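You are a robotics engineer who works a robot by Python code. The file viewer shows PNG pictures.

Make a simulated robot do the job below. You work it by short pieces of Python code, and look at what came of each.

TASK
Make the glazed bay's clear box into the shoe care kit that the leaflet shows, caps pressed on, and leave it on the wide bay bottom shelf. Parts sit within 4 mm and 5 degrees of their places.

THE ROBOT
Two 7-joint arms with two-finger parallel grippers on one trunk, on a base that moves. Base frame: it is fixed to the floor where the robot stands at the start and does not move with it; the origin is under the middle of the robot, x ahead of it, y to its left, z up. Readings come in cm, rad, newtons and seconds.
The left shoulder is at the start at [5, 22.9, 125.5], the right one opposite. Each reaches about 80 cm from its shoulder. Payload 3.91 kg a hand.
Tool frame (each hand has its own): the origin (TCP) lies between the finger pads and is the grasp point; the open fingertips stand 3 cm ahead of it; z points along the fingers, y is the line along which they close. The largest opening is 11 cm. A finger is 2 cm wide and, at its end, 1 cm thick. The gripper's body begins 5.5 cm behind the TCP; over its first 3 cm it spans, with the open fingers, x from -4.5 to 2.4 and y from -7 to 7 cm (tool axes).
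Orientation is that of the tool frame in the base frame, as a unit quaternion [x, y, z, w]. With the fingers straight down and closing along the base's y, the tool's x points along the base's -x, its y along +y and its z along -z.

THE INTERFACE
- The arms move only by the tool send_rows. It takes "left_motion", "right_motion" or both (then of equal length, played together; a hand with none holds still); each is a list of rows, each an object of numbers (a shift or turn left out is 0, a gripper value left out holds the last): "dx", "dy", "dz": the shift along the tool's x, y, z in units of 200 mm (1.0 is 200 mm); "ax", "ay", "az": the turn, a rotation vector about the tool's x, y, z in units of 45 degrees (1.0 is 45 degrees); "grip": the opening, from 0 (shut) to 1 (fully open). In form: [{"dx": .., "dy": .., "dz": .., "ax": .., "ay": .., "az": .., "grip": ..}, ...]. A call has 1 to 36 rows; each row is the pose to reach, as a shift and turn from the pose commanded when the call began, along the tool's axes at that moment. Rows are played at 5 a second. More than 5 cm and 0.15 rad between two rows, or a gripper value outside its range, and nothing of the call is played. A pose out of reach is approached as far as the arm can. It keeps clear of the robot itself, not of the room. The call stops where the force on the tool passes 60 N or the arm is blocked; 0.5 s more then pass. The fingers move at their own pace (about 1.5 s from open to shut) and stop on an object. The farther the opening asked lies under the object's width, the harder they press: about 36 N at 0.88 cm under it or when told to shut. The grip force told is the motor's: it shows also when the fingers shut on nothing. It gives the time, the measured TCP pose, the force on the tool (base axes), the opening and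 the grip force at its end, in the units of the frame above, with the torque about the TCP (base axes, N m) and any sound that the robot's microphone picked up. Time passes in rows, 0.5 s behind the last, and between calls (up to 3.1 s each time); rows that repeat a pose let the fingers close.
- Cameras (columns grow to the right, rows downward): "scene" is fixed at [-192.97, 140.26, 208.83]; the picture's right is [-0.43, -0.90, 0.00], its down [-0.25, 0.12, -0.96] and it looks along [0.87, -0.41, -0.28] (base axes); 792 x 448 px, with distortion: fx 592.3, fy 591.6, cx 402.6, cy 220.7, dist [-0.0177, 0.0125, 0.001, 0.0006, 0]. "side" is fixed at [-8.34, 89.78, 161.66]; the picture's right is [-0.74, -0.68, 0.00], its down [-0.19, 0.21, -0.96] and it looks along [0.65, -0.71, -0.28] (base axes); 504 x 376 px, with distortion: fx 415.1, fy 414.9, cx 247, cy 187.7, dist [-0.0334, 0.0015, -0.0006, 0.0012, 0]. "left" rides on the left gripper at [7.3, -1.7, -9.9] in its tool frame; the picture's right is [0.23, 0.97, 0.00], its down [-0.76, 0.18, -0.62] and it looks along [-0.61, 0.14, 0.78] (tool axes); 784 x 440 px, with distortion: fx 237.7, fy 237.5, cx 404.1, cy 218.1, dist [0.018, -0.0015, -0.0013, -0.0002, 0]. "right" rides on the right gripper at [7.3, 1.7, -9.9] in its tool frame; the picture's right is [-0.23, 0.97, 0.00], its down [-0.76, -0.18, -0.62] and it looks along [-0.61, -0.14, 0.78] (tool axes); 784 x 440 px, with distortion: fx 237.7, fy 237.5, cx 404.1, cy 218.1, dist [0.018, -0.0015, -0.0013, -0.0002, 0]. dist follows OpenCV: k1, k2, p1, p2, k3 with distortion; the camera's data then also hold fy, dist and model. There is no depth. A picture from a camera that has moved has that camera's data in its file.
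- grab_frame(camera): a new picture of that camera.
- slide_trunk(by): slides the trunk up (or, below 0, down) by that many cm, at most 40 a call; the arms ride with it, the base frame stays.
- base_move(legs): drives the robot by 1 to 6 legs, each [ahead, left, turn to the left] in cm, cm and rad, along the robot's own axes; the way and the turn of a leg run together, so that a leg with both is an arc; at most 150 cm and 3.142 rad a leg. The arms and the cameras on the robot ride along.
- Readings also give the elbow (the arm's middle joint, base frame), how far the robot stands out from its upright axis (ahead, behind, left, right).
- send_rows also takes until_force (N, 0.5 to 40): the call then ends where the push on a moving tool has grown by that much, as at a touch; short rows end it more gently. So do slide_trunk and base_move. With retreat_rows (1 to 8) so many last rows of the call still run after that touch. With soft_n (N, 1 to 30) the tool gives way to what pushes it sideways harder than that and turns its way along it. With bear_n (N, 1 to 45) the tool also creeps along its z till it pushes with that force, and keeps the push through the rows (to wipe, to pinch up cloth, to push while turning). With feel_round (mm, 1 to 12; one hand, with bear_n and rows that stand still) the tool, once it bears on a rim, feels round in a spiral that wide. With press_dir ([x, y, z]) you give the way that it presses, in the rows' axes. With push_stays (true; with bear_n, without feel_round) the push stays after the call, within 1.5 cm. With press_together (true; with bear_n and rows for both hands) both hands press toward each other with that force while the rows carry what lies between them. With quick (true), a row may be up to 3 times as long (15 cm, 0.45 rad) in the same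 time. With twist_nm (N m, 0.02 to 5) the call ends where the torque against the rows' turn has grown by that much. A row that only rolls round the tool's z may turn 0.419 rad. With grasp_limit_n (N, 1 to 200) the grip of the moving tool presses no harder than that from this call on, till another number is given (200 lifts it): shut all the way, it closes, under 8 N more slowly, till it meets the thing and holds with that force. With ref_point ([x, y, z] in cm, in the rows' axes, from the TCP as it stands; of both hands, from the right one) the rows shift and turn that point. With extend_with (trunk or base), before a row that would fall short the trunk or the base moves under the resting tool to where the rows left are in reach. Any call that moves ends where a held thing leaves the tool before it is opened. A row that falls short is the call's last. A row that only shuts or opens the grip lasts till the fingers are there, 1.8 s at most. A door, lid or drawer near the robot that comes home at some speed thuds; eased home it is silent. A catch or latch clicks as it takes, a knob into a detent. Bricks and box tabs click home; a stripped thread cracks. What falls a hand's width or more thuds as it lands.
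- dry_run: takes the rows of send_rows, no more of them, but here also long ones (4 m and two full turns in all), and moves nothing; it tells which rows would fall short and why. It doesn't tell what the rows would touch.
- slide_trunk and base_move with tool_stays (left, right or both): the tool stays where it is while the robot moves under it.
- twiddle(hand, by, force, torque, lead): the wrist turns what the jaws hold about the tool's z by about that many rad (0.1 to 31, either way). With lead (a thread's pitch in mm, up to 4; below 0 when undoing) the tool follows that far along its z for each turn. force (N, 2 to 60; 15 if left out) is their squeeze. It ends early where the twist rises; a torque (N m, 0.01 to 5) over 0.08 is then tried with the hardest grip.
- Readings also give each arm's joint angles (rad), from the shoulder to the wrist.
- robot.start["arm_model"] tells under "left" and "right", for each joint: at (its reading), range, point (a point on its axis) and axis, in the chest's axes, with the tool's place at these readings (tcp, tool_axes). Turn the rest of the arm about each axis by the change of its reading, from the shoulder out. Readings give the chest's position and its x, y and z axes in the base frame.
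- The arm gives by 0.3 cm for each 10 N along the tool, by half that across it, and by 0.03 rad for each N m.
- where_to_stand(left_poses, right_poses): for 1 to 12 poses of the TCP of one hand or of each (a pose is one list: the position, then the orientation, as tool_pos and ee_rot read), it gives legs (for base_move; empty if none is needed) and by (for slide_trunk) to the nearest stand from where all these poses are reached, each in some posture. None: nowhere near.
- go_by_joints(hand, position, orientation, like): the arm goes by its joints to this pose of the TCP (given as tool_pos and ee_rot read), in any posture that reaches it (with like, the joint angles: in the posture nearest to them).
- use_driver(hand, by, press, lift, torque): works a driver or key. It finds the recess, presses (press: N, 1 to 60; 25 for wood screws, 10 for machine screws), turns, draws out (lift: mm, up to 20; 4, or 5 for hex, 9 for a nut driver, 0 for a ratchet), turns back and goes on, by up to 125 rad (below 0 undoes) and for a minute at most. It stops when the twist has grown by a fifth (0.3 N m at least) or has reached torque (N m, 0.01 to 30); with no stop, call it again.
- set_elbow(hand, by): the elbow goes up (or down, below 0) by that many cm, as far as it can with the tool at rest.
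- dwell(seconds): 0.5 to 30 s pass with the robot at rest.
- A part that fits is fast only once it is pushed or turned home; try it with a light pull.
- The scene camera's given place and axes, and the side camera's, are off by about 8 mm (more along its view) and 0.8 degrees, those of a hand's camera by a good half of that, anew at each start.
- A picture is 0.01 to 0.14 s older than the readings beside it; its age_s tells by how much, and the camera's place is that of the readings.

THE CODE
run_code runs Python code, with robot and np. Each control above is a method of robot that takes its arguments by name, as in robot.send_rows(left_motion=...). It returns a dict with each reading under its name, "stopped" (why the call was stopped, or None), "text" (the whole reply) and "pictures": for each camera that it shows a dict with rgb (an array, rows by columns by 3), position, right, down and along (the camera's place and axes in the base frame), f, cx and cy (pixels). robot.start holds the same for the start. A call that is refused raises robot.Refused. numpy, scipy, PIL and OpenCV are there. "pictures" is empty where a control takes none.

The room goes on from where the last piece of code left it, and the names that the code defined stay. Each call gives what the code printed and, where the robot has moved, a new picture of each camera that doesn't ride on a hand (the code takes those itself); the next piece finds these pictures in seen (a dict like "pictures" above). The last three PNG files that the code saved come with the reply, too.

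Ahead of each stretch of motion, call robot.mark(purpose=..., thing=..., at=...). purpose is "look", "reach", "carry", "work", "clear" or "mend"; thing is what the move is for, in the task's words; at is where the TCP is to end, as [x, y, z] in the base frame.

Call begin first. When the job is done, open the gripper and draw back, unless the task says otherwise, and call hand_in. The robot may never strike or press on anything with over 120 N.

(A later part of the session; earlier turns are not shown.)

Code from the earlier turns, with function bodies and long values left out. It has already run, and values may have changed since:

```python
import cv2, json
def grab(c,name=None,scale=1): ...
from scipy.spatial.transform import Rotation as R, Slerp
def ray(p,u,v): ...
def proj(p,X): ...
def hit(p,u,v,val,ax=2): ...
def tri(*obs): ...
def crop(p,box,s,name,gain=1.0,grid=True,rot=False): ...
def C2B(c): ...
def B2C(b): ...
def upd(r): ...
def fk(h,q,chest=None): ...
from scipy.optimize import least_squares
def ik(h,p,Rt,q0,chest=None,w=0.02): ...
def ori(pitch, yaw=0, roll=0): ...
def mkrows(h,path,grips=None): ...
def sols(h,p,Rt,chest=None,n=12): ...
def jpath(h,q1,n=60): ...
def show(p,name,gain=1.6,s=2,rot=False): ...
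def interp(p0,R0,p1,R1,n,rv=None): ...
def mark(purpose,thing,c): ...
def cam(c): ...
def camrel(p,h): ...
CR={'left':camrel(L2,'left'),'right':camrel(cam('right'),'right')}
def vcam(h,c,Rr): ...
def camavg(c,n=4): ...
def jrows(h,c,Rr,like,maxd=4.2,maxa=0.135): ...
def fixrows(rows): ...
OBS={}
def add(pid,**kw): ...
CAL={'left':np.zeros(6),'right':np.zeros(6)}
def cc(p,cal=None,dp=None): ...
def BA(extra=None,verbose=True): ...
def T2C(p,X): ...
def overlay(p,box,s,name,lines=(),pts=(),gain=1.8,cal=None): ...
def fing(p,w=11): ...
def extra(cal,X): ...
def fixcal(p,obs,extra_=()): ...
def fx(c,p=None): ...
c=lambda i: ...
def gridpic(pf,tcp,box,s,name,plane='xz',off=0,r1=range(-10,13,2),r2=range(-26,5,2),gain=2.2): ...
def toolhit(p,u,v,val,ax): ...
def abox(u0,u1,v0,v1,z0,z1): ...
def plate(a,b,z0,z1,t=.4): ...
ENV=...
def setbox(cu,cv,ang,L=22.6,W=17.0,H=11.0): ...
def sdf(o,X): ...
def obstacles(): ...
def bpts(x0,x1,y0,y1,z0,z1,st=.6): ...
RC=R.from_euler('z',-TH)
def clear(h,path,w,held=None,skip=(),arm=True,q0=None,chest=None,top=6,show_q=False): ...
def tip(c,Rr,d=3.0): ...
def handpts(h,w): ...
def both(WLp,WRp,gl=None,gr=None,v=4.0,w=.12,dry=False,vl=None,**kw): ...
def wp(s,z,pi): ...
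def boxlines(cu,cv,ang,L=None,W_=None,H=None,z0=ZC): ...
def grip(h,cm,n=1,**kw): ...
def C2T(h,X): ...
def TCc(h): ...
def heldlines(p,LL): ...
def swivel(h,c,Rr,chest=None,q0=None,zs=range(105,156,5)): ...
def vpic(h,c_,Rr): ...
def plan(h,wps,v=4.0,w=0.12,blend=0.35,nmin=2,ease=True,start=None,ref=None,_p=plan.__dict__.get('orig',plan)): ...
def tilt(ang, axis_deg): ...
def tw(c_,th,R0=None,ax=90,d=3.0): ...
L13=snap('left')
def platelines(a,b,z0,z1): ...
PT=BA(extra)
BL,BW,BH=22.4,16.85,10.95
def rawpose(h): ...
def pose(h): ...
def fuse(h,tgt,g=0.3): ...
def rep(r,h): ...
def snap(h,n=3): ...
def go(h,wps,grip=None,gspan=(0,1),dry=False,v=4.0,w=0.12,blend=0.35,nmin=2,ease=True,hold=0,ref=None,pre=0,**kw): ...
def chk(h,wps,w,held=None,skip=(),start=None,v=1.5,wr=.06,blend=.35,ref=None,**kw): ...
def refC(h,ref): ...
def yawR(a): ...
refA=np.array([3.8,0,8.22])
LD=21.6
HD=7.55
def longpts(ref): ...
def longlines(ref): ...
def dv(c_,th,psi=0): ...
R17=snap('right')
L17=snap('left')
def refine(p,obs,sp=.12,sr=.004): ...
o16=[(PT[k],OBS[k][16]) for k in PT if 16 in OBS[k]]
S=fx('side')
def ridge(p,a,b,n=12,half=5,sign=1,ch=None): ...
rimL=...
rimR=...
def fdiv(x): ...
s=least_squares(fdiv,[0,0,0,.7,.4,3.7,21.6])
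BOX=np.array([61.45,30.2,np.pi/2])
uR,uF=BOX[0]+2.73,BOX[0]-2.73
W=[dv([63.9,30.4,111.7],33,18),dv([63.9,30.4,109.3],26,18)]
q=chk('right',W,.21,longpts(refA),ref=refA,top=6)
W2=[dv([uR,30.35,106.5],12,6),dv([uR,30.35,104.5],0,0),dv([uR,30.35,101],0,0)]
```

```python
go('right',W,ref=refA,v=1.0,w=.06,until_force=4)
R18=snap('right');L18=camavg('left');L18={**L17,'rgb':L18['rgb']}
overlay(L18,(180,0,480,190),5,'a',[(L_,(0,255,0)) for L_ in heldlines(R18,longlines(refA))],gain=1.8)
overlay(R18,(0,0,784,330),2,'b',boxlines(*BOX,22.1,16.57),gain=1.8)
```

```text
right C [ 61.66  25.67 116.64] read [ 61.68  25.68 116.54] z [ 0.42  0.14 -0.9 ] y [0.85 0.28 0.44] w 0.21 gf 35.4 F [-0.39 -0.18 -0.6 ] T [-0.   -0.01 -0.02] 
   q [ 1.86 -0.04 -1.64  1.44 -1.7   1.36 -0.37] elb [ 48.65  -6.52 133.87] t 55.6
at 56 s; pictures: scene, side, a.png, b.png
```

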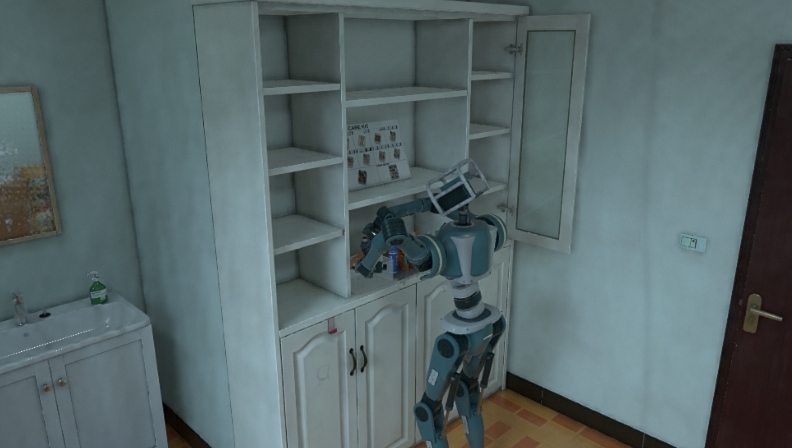

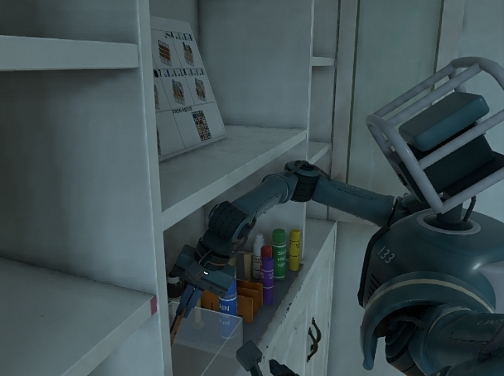

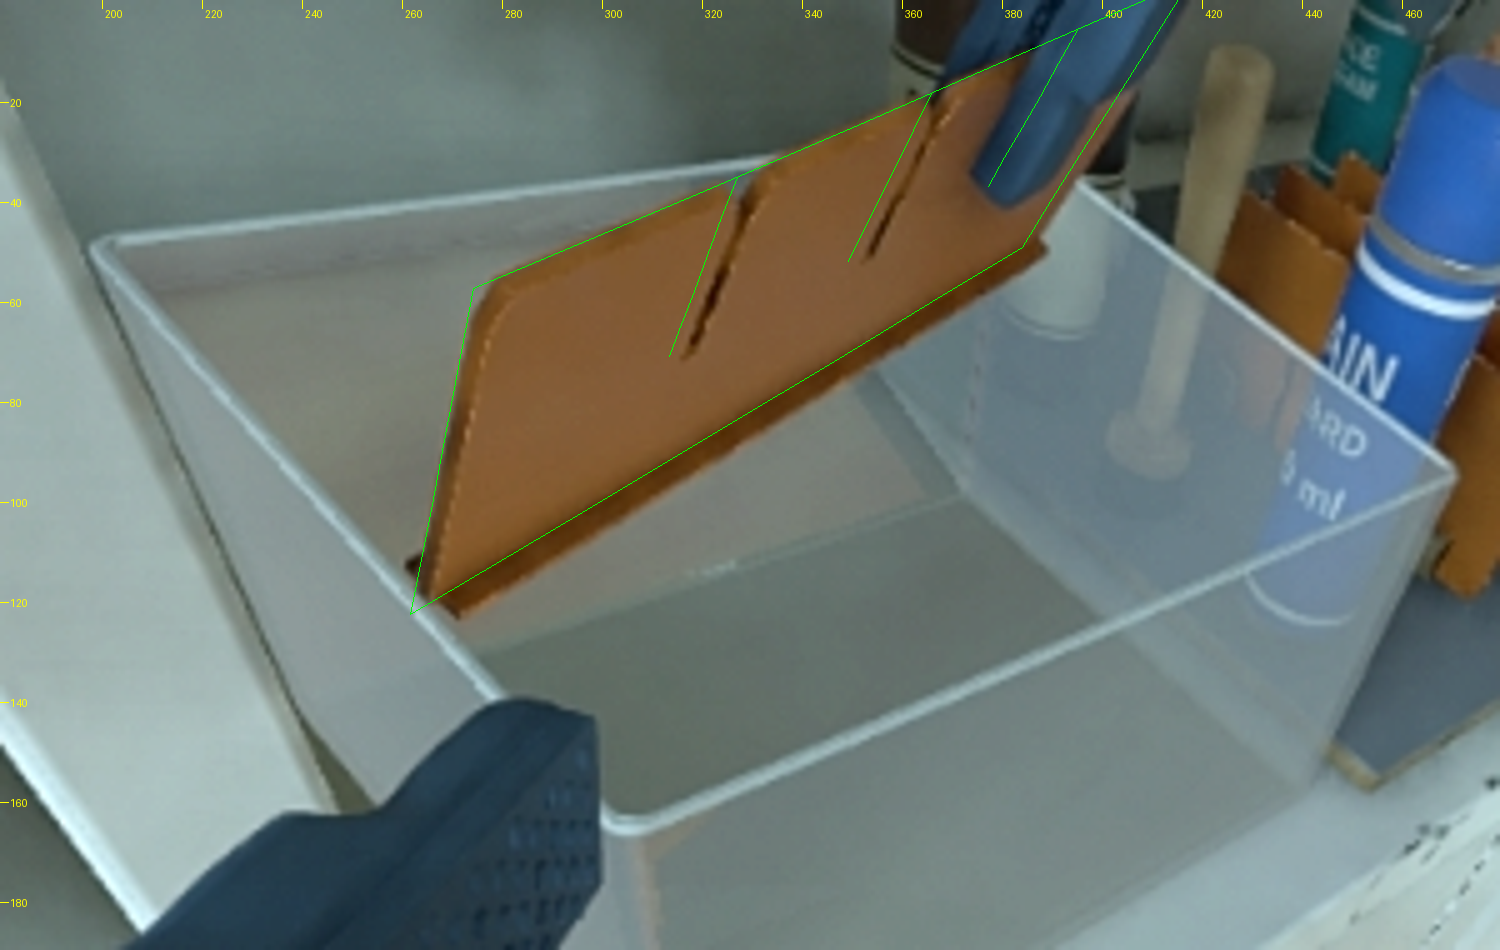

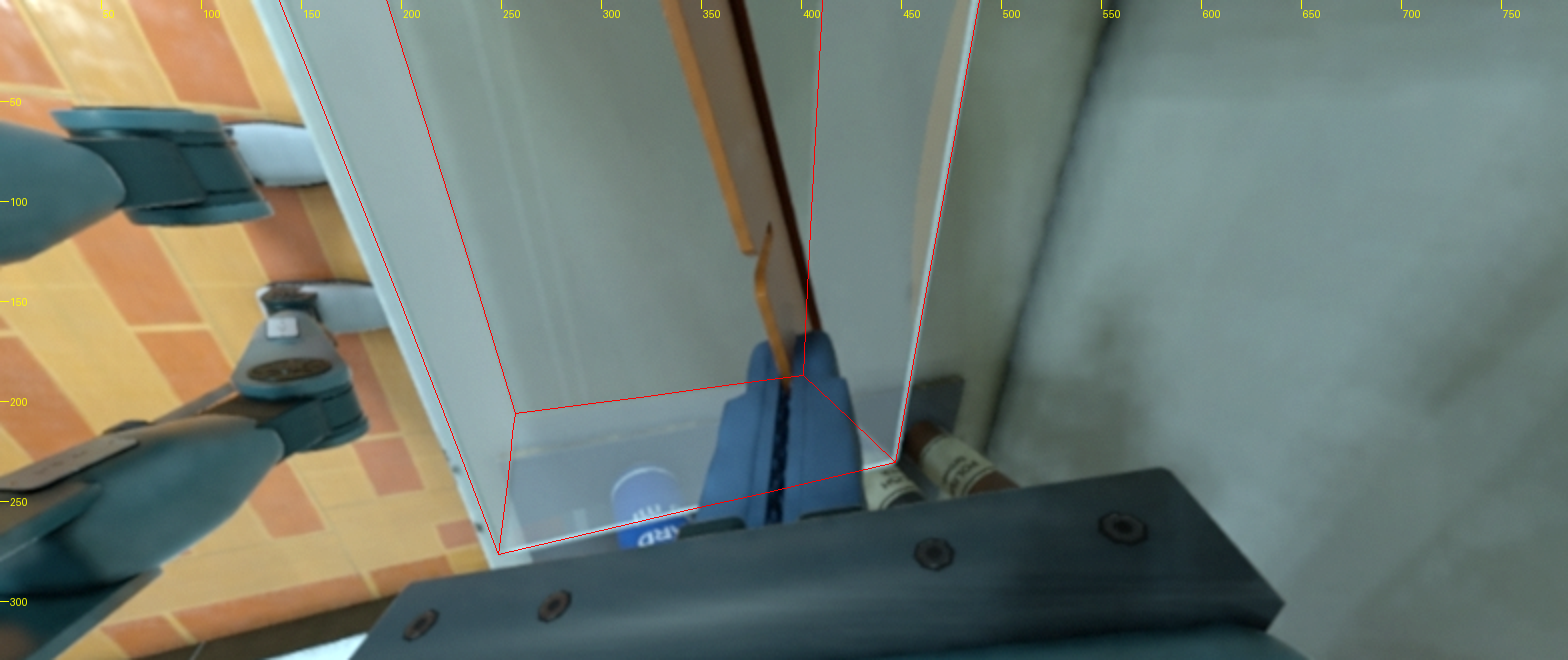

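```python
W2=[dv([uR-.1,30.35,106.5],12,7),dv([uR-.05,30.35,104.3],0,0),dv([uR-.05,30.35,101.1],0,0)]
go('right',W2,ref=refA,v=1.2,w=.07,until_force=5)
def lsnap(n=3): return {**L17,'rgb':camavg('left',n)['rgb']}
R19=snap('right');L19=lsnap()
overlay(L19,(180,0,480,240),4.5,'a',[(L_,(0,255,0)) for L_ in heldlines(R19,longlines(refA))],gain=1.8)
overlay(R19,(0,0,784,330),2,'b',boxlines(*BOX,22.1,16.57),gain=1.8)
print(np.abs(L19['rgb'][150:175,300:340].astype(int)-L17['rgb'][150:175,300:340]).mean())
```

```text
right C [ 64.15  26.54 109.36] read [ 64.21  26.51 109.47] z [-0. -0. -1.] y [ 1.  0. -0.] w 0.21 gf 36.5 F [ 0.09 -0.04 -1.  ] T [-0.02 -0.   -0.04] 
   q [ 1.67 -0.31 -1.64  0.75 -1.44  1.58 -0.51] elb [ 47.92   1.45 128.29] t 59.5
4.014
at 59 s; pictures: scene, side, a.png, b.png
```

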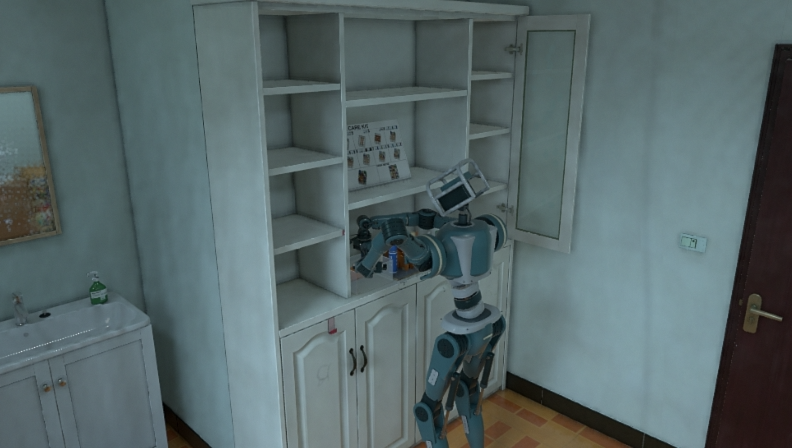

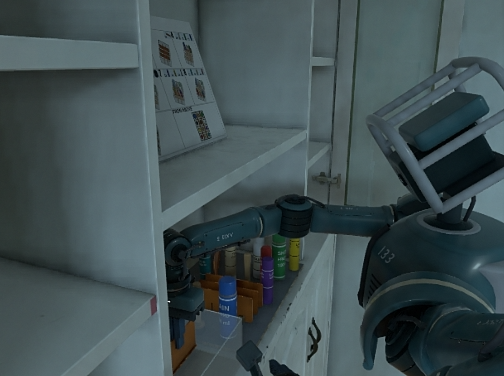

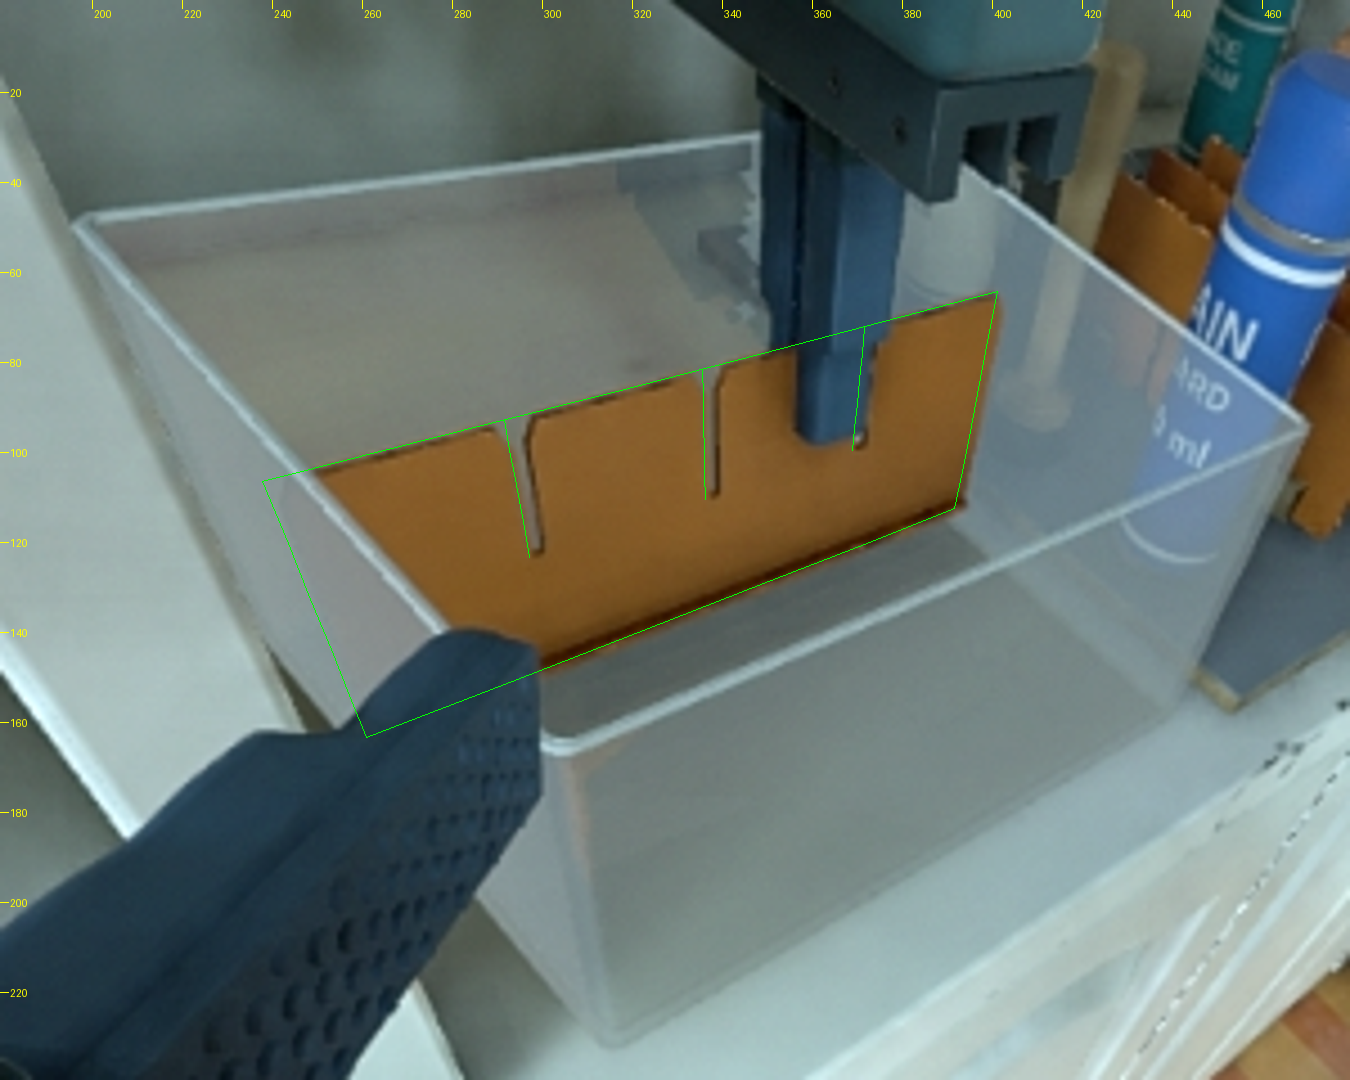

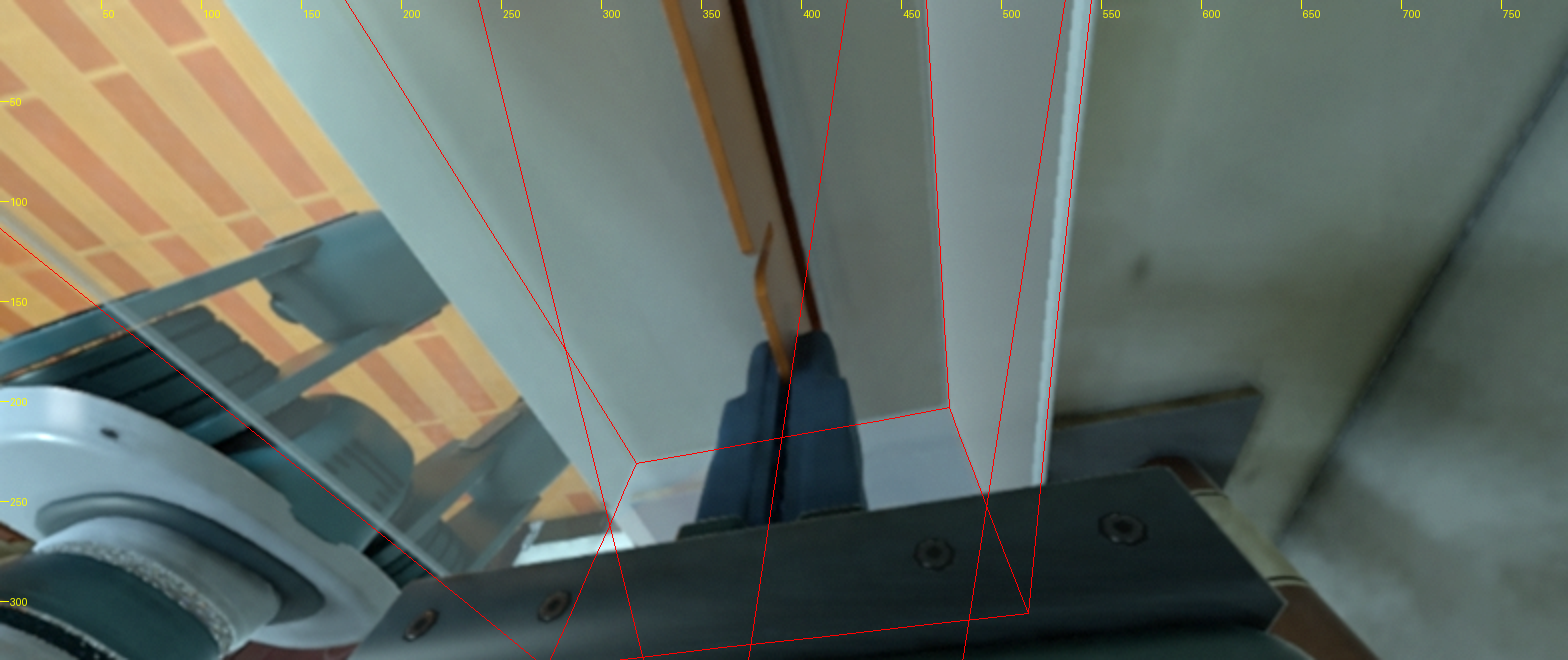

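```python
def rimfit(p_,rim,Hs=(110.85,110.95,111.05)):
    for H in Hs:
        out=[]
        for k_,P_ in rim.items():
            X=np.array([hit(cc(p_),*uv,H) for uv in P_]);ax=0 if k_ in('far','near') else 1
            f=np.polyfit(X[:,1-ax]-BOX[1-ax],X[:,ax],1);out.append('%s %.2f (%.2f deg, sd %.2f)'%(k_,f[1],np.degrees(f[0]),np.std(X[:,ax]-np.polyval(f,X[:,1-ax]-BOX[1-ax]))))
        print(H,' | '.join(out))
def rimL_(p): return {'far':ridge(p,(210,47),(335,31),half=3),'right':ridge(p,(420,54),(450,78),half=3),'near':ridge(p,(315,162),(430,112),half=3),'left':ridge(p,(206,57),(272,132),half=3)}
rimfit(L17,rimL_(L13),(110.95,));rimfit(L19,rimL_(L19),(110.95,))
crop(R19,(0,80,300,320),4,'a',2);crop(R19,(420,0,620,260),4,'b',2)
rimfit(R19,{'far':ridge(R19,(539,6),(519,230),half=7),'near':ridge(R19,(70,160),(215,275),half=6)})
```

```text
110.95 far 69.52 (0.30 deg, sd 0.01) | right 19.10 (0.54 deg, sd 0.01) | near 52.84 (0.21 deg, sd 0.00) | left 41.25 (-0.04 deg, sd 0.00)
110.95 far 69.51 (0.24 deg, sd 0.01) | right 19.21 (0.43 deg, sd 0.01) | near 52.85 (0.17 deg, sd 0.00) | left 41.33 (0.04 deg, sd 0.00)
110.85 far 69.65 (-0.21 deg, sd 0.00) | near 53.27 (-0.47 deg, sd 0.00)
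110.95 far 69.61 (-0.21 deg, sd 0.00) | near 53.43 (-0.47 deg, sd 0.00)
111.05 far 69.57 (-0.21 deg, sd 0.00) | near 53.59 (-0.47 deg, sd 0.00)
at 59 s; pictures: a.png, b.png
```

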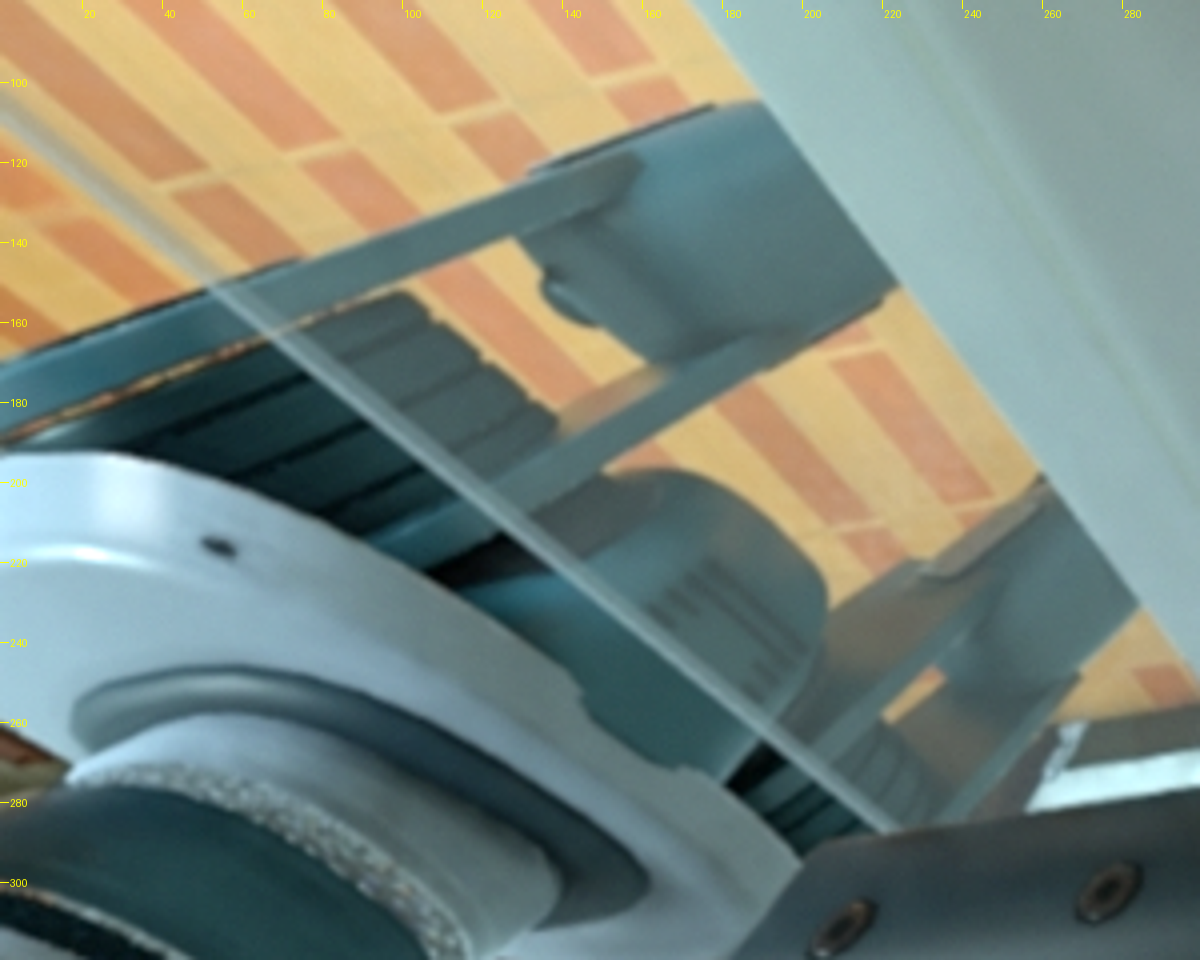

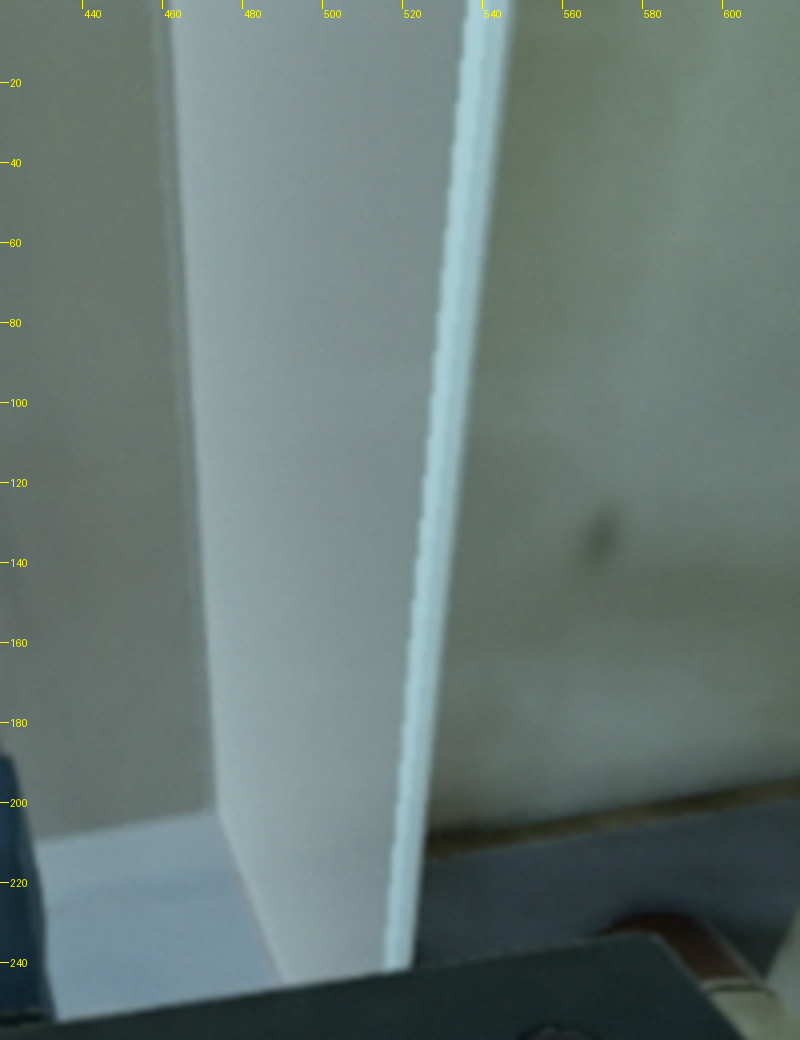

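```python
go('right',[dv([64.17,30.27,99.9],0)],ref=refA,v=.2,ease=False,until_force=3)
print(refC('right',refA))
```

```text
right C [ 64.13  26.48 108.19] read [ 64.06  26.5  108.19] z [-0. -0. -1.] y [ 1.  0. -0.] w 0.21 gf 36.2 F [-0.15  0.16  0.8 ] T [-0.01  0.    0.02] 
   q [ 1.65 -0.3  -1.65  0.77 -1.45  1.55 -0.5 ] elb [ 47.8    1.22 127.31] t 61.7
  >> stopped in row 7 (right hand): the force on the tool changed by as much as was asked; the commanded pose now lies on the row's line, as far along as the tool got
[64.13 30.28 99.97]
at 62 s; pictures: scene, side
```

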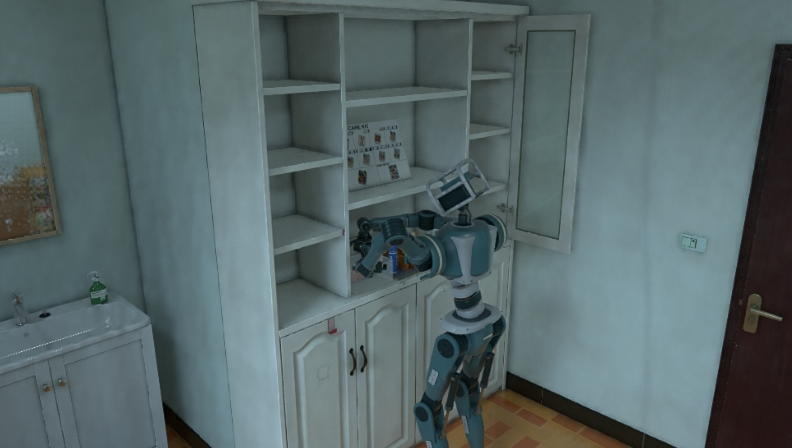

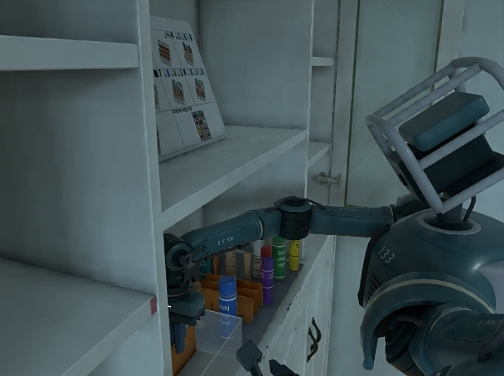

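```python
BOX=np.array([61.44,30.28,np.pi/2]);setbox(*BOX,BL,BW,BH)
ENV['LA']=plate([64.15,19.5],[64.15,41.1],100,107.55,.35)
Bc=np.array([76.72,-17.5]);RB=ori(90,112)
def twB(z,th,back=0): return tw([Bc[0]-back*.93,Bc[1]-back*.37,z],th,RB,112)
W=[tw([64.15,26.48,109.2],0),tw([63.5,26.3,113],26),tw([63,22,118.3],46),tw([68,2,118.5],48,ori(90,103),103),twB(117.3,46,1.0),twB(112.8,28),twB(109.6,2)]
q=chk('right',W,2.2,top=8)
go('right',W,dry=True,v=3.5)
```

```text
clear: forearm-rwall 0.5@46, finger-LA 0.9@0, forearm-shelf 1.0@13, finger-B 1.9@58, wrist-shelf 2.2@32, forearm-gshelf 2.4@46, finger-beige 2.7@39, finger-blue 2.8@20 | ik 0.00 [ 1.81  0.5  -1.93  0.77 -1.25  1.52 -1.72]
29 every row is in reach
at 62 s; pictures: scene, side
```

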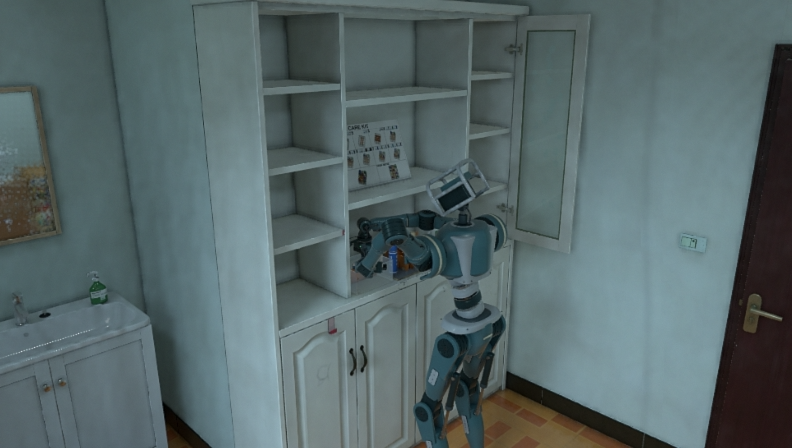

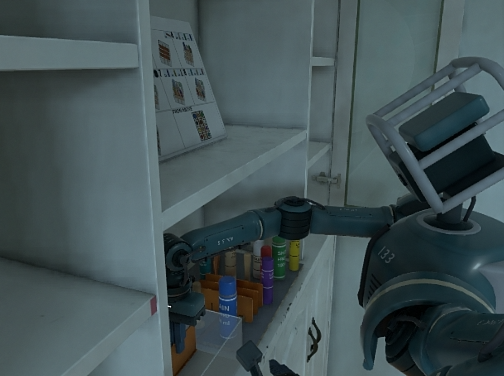

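```python
eB=np.array([np.cos(np.radians(112)),np.sin(np.radians(112))]);nB=np.array([eB[1],-eB[0]])
def twB(z,th,back=0,al=0): return tw([*(Bc-back*nB+al*eB),z],th,RB,112)
W=[tw([64.15,26.48,109.2],0),tw([63.5,26.3,113],26),tw([63,22,118.3],47),tw([68,2,118.5],48,ori(90,100),100),tw([74.5,-12.5,117.2],45,ori(90,104),104),twB(112.8,27,0,1.5),twB(109.6,2)]
q=chk('right',W,2.2,top=6)
mark('clear','first long divider',W[0][0])
grip('right',2.2)
R20=snap('right');L20=lsnap()
mark('reach','second long divider',tip([*Bc,105.8],RB))
go('right',W,v=3.2,w=.11)
R21=snap('right');L21=lsnap()
def divl(cu,cv,ang=90,z0=100.0): 
    e=np.array([np.cos(np.radians(ang)),np.sin(np.radians(ang)),0]);c0=np.array([cu,cv,z0])
    return [np.array([c0+e*x+[0,0,z] for x,z in[(-LD/2,0),(LD/2,0),(LD/2,HD),(-LD/2,HD),(-LD/2,0)]])]+[np.array([c0+e*x+[0,0,HD],c0+e*x+[0,0,HD/2]]) for x in(-5.47,0,5.47)]
overlay(L21,(180,0,480,240),4,'a',divl(64.15,30.28),gain=1.8)
overlay(R21,(150,0,650,300),3,'b',divl(*Bc,112,100.55),gain=2.4)
```

```text
clear: finger-LA 0.9@0, forearm-shelf 1.0@14, forearm-rwall 1.6@47, finger-B 1.9@55, wrist-shelf 2.2@33, finger-beige 2.6@40 | ik 0.00 [ 1.81  0.5  -1.91  0.77 -1.26  1.53 -1.72]
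right C [ 64.13  26.48 108.19] read [ 64.05  26.5  108.19] z [-0. -0. -1.] y [ 1.  0. -0.] w 2.21 gf 0.0 F [ 0.41 -0.05  0.5 ] T [-0.02  0.03 -0.02] 
   q [ 1.65 -0.3  -1.65  0.77 -1.45  1.55 -0.5 ] elb [ 47.8    1.22 127.31] t 62.2
right C [ 76.6  -17.52 112.61] read [ 76.54 -17.47 112.63] z [ 0.03  0.01 -1.  ] y [0.93 0.37 0.03] w 2.21 gf 0.0 F [-0.22 -0.02 -0.4 ] T [0.   0.01 0.  ] 
   q [ 1.81  0.51 -1.92  0.81 -1.25  1.52 -1.71] elb [ 46.42 -23.24 131.6 ] t 68.4
at 68 s; pictures: scene, side, a.png, b.png
```

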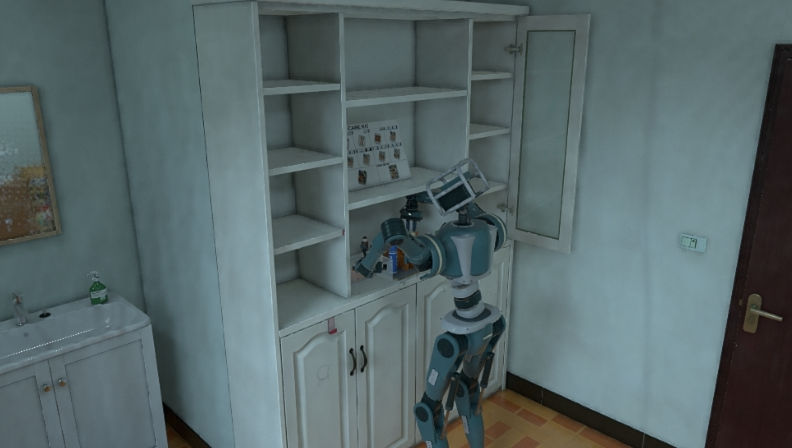

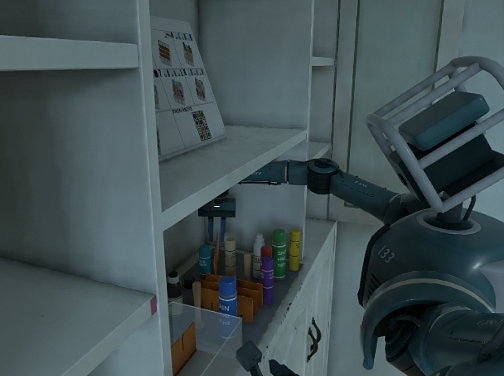

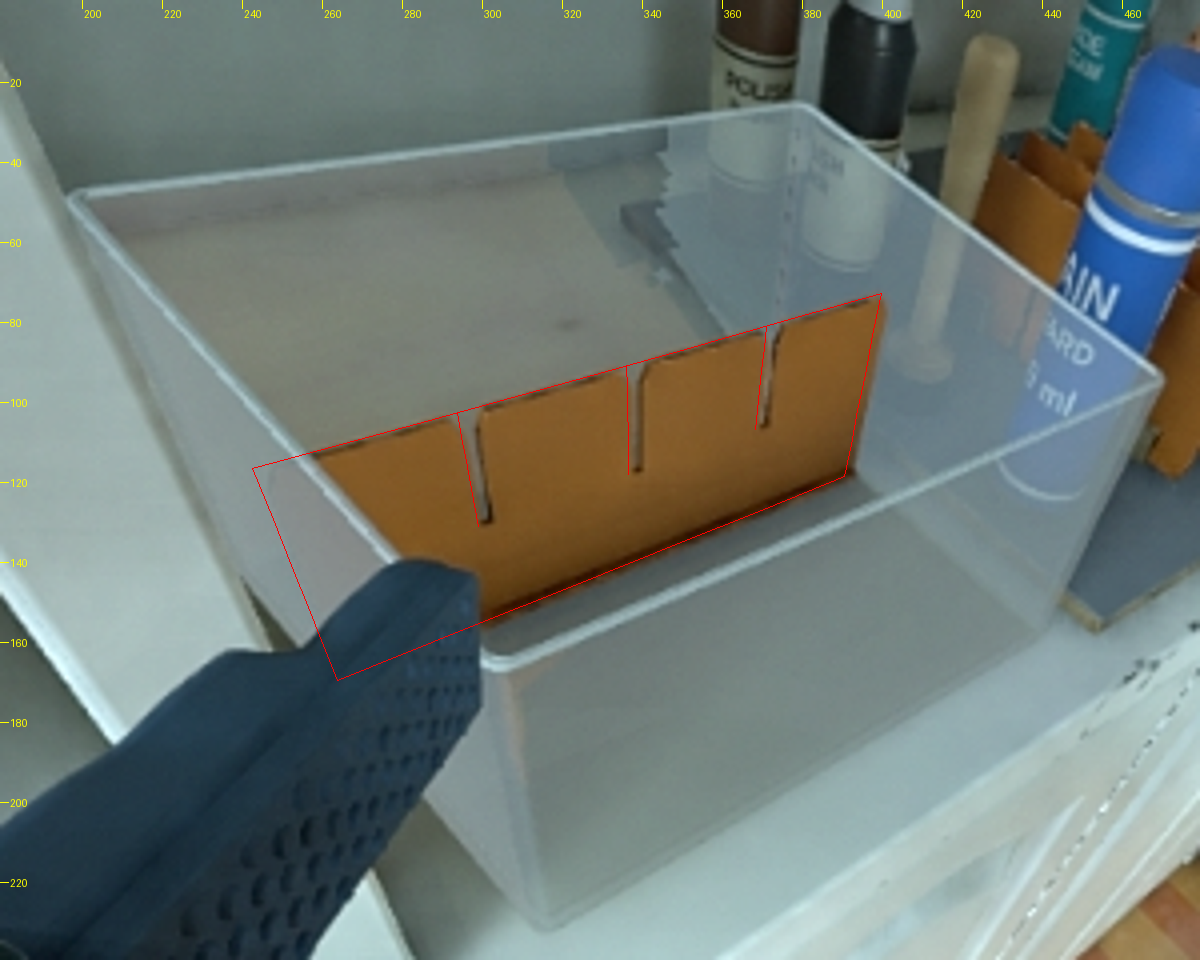

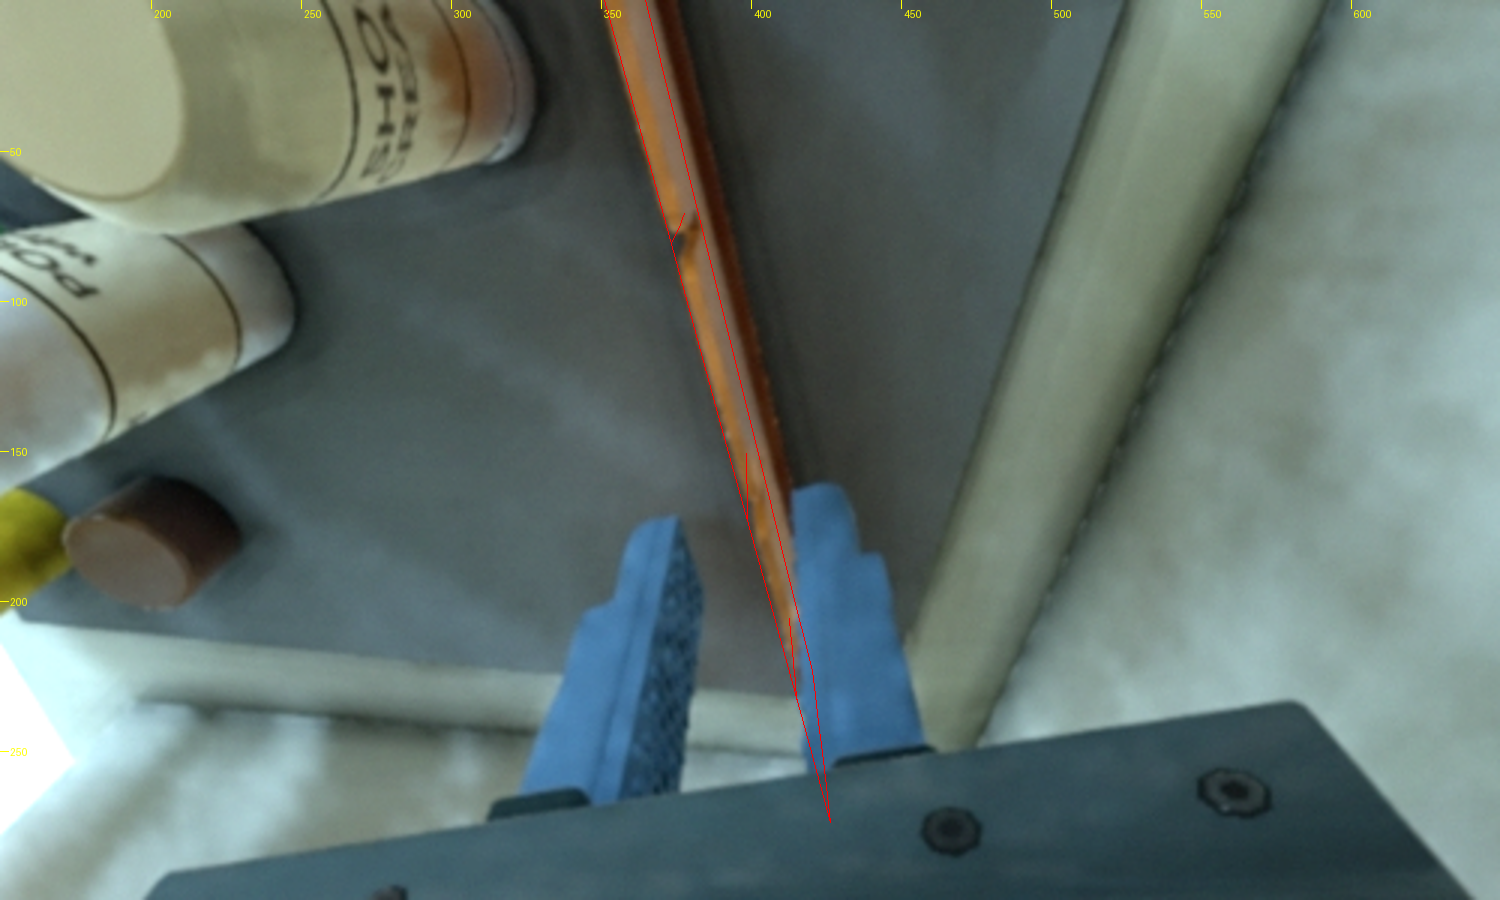

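```python
k=cc(R21);Q=np.array([hit(k,*uv,108.1) for uv in [(353,0),(373,72),(379.5,88),(398,156),(403,173),(375.8,80.5)]]);print((Q[:,:2]-Bc)@nB,(Q[:,:2]-Bc)@eB)
Bc=Bc+.12*nB
go('right',[twB(108,0),twB(105.5,0)],v=1.5)
grip('right',0)
R22=snap('right')
refB=C2T('right',[*Bc,100.55]);refB[1]=0;print(refB)
overlay(R22,(250,0,550,280),4,'b',heldlines(R22,longlines(refB)),gain=2.4)
```

```text
[0.08 0.1  0.22 0.24 0.28 0.13] [ 8.58  5.84  5.08  1.17 -0.06  5.45]
right C [ 76.75 -17.43 108.5 ] read [ 76.56 -17.38 108.51] z [ 0.  0. -1.] y [0.93 0.37 0.  ] w 2.21 gf 0.0 F [ 0.13  0.06 -0.3 ] T [ 0.01 -0.05  0.  ] 
   q [ 1.73  0.48 -1.93  0.76 -1.27  1.49 -1.71] elb [ 46.91 -22.74 129.66] t 69.9
right C [ 76.75 -17.43 108.5 ] read [ 76.58 -17.4  108.52] z [ 0.  0. -1.] y [0.93 0.37 0.  ] w 0.25 gf 36.0 F [-0.02  0.22 -0.4 ] T [0.   0.   0.01] 
   q [ 1.73  0.48 -1.93  0.76 -1.27  1.49 -1.71] elb [ 46.91 -22.74 129.66] t 70.6
[-0.05  0.    7.95]
at 71 s; pictures: scene, side, b.png
```

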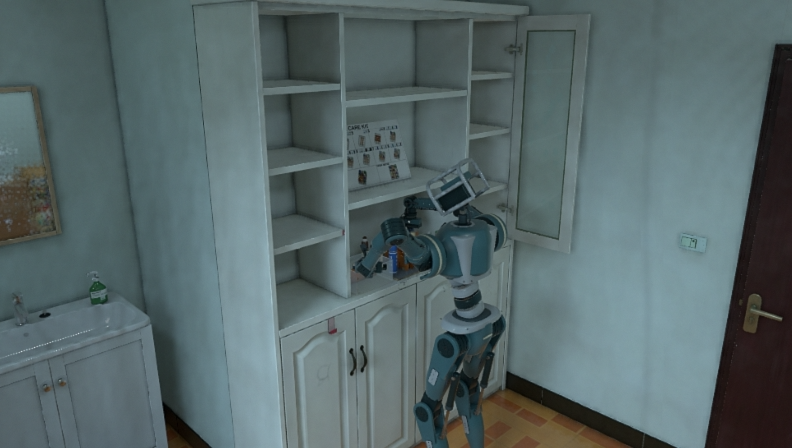

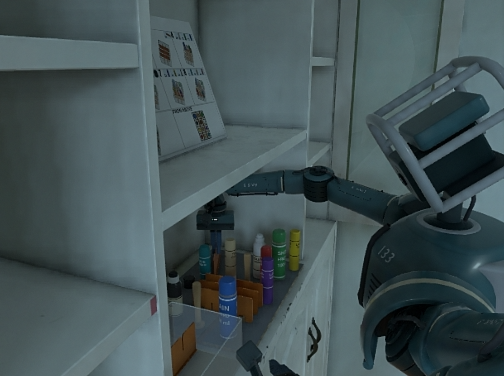

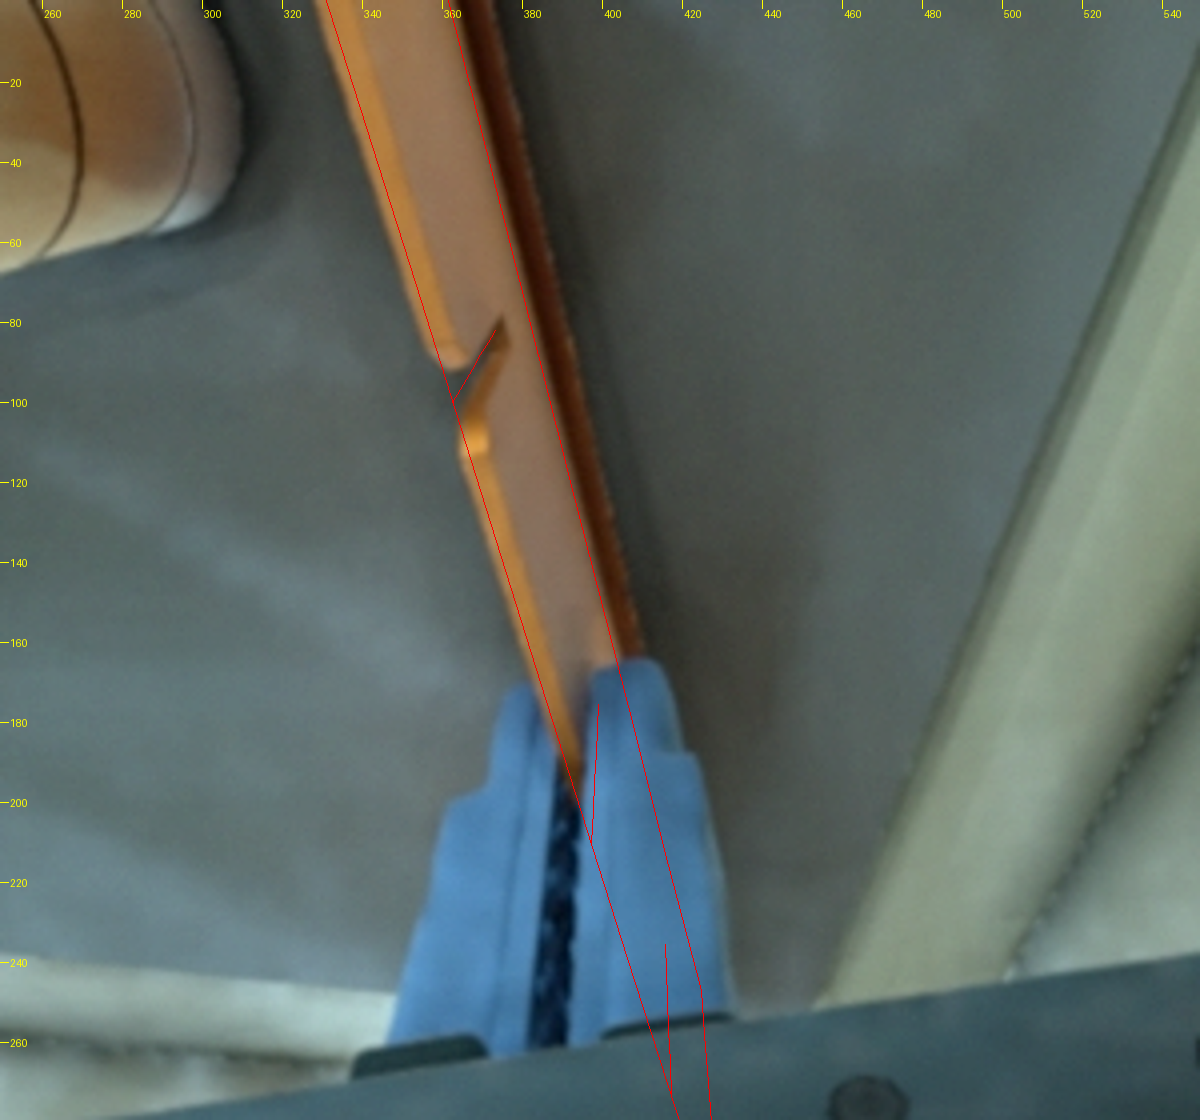

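```python
uF=64.15-5.47
W=[dv([*Bc,105.5],0,22),dv([*Bc,109],21,20),dv([*(Bc+[0,1]),112.5],38,14),dv([*(Bc+[-1,2.5]),117.6],52,8),dv([67,8,117.8],50,3),dv([60.5,27,117.3],42,8),dv([uF,30.25,112.2],24,16)]
chk('right',W,.25,longpts(refB),skip=['B'],ref=refB,top=10)
go('right',W,ref=refB,dry=True,v=3,w=.1)
```

```text
clear: held-teal 0.2@15, held-mat 0.8@0, forearm-shelf 0.9@8, wrist-shelf 1.0@22, held-box1 1.1@56, forearm-rwall 1.2@10, held-box3 1.2@56, held-counter 1.3@0, held-beige 1.6@9, held-blue 2.1@48 | ik 0.00 [ 1.93 -0.17 -1.56  1.44 -1.62  1.47 -0.22]
32 every row is in reach
at 71 s; pictures: scene, side
```

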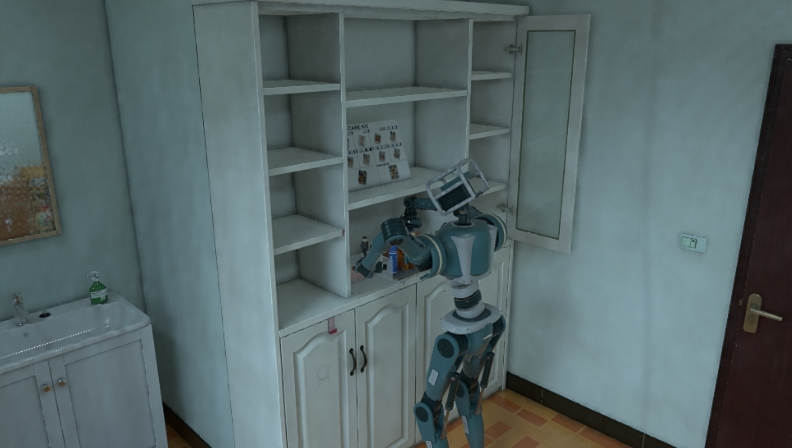

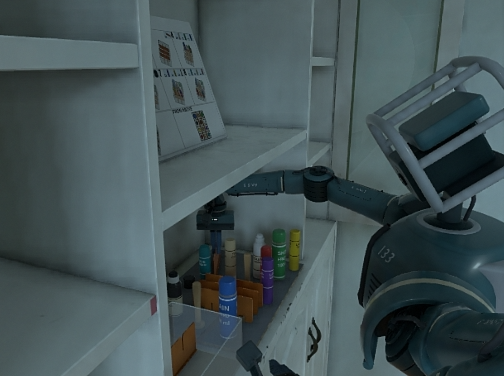

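```python
W=[dv([*Bc,105.3],0,22),dv([*Bc,108.8],21,21),dv([*(Bc+[0,-.2]),112.5],38,19),dv([*(Bc+[-1,1.2]),117.6],52,10),dv([67,8,118],50,3),dv([60.5,27,117.3],42,8),dv([uF,30.25,112.2],24,17)]
chk('right',W,.25,longpts(refB),skip=['B'],ref=refB,top=6)
```

```text
clear: forearm-rwall 0.8@12, held-mat 0.8@0, wrist-shelf 0.9@22, forearm-shelf 1.0@8, held-box1 1.1@57, held-beige 1.3@10 | ik 0.00 [ 1.93 -0.16 -1.56  1.44 -1.62  1.47 -0.24]
at 71 s; pictures: none, as the robot has not moved
```

```python
mark('carry','second long divider',[uF,30.3,107.95])
go('right',W,ref=refB,v=2.8,w=.095)
del ENV['B']
R23=snap('right');L23=lsnap()
overlay(L23,(180,0,480,240),4.5,'a',[(L_,(0,255,0)) for L_ in heldlines(R23,longlines(refB))]+divl(64.15,30.28),gain=1.8)
overlay(R23,(0,0,784,330),2,'b',boxlines(*BOX,22.1,16.57)+[(L_,(0,255,0)) for L_ in divl(64.15,30.28)],gain=1.8)
```

```text
right C [ 55.64  29.32 119.47] read [ 55.8   29.24 119.49] z [ 0.39  0.12 -0.91] y [0.87 0.27 0.41] w 0.25 gf 36.0 F [ 0.09 -0.89 -0.1 ] T [ 0.01 -0.    0.01] 
   q [ 1.97 -0.16 -1.6   1.44 -1.57  1.42 -0.24] elb [ 47.08  -3.21 137.42] t 78.0
at 78 s; pictures: scene, side, a.png, b.png
```

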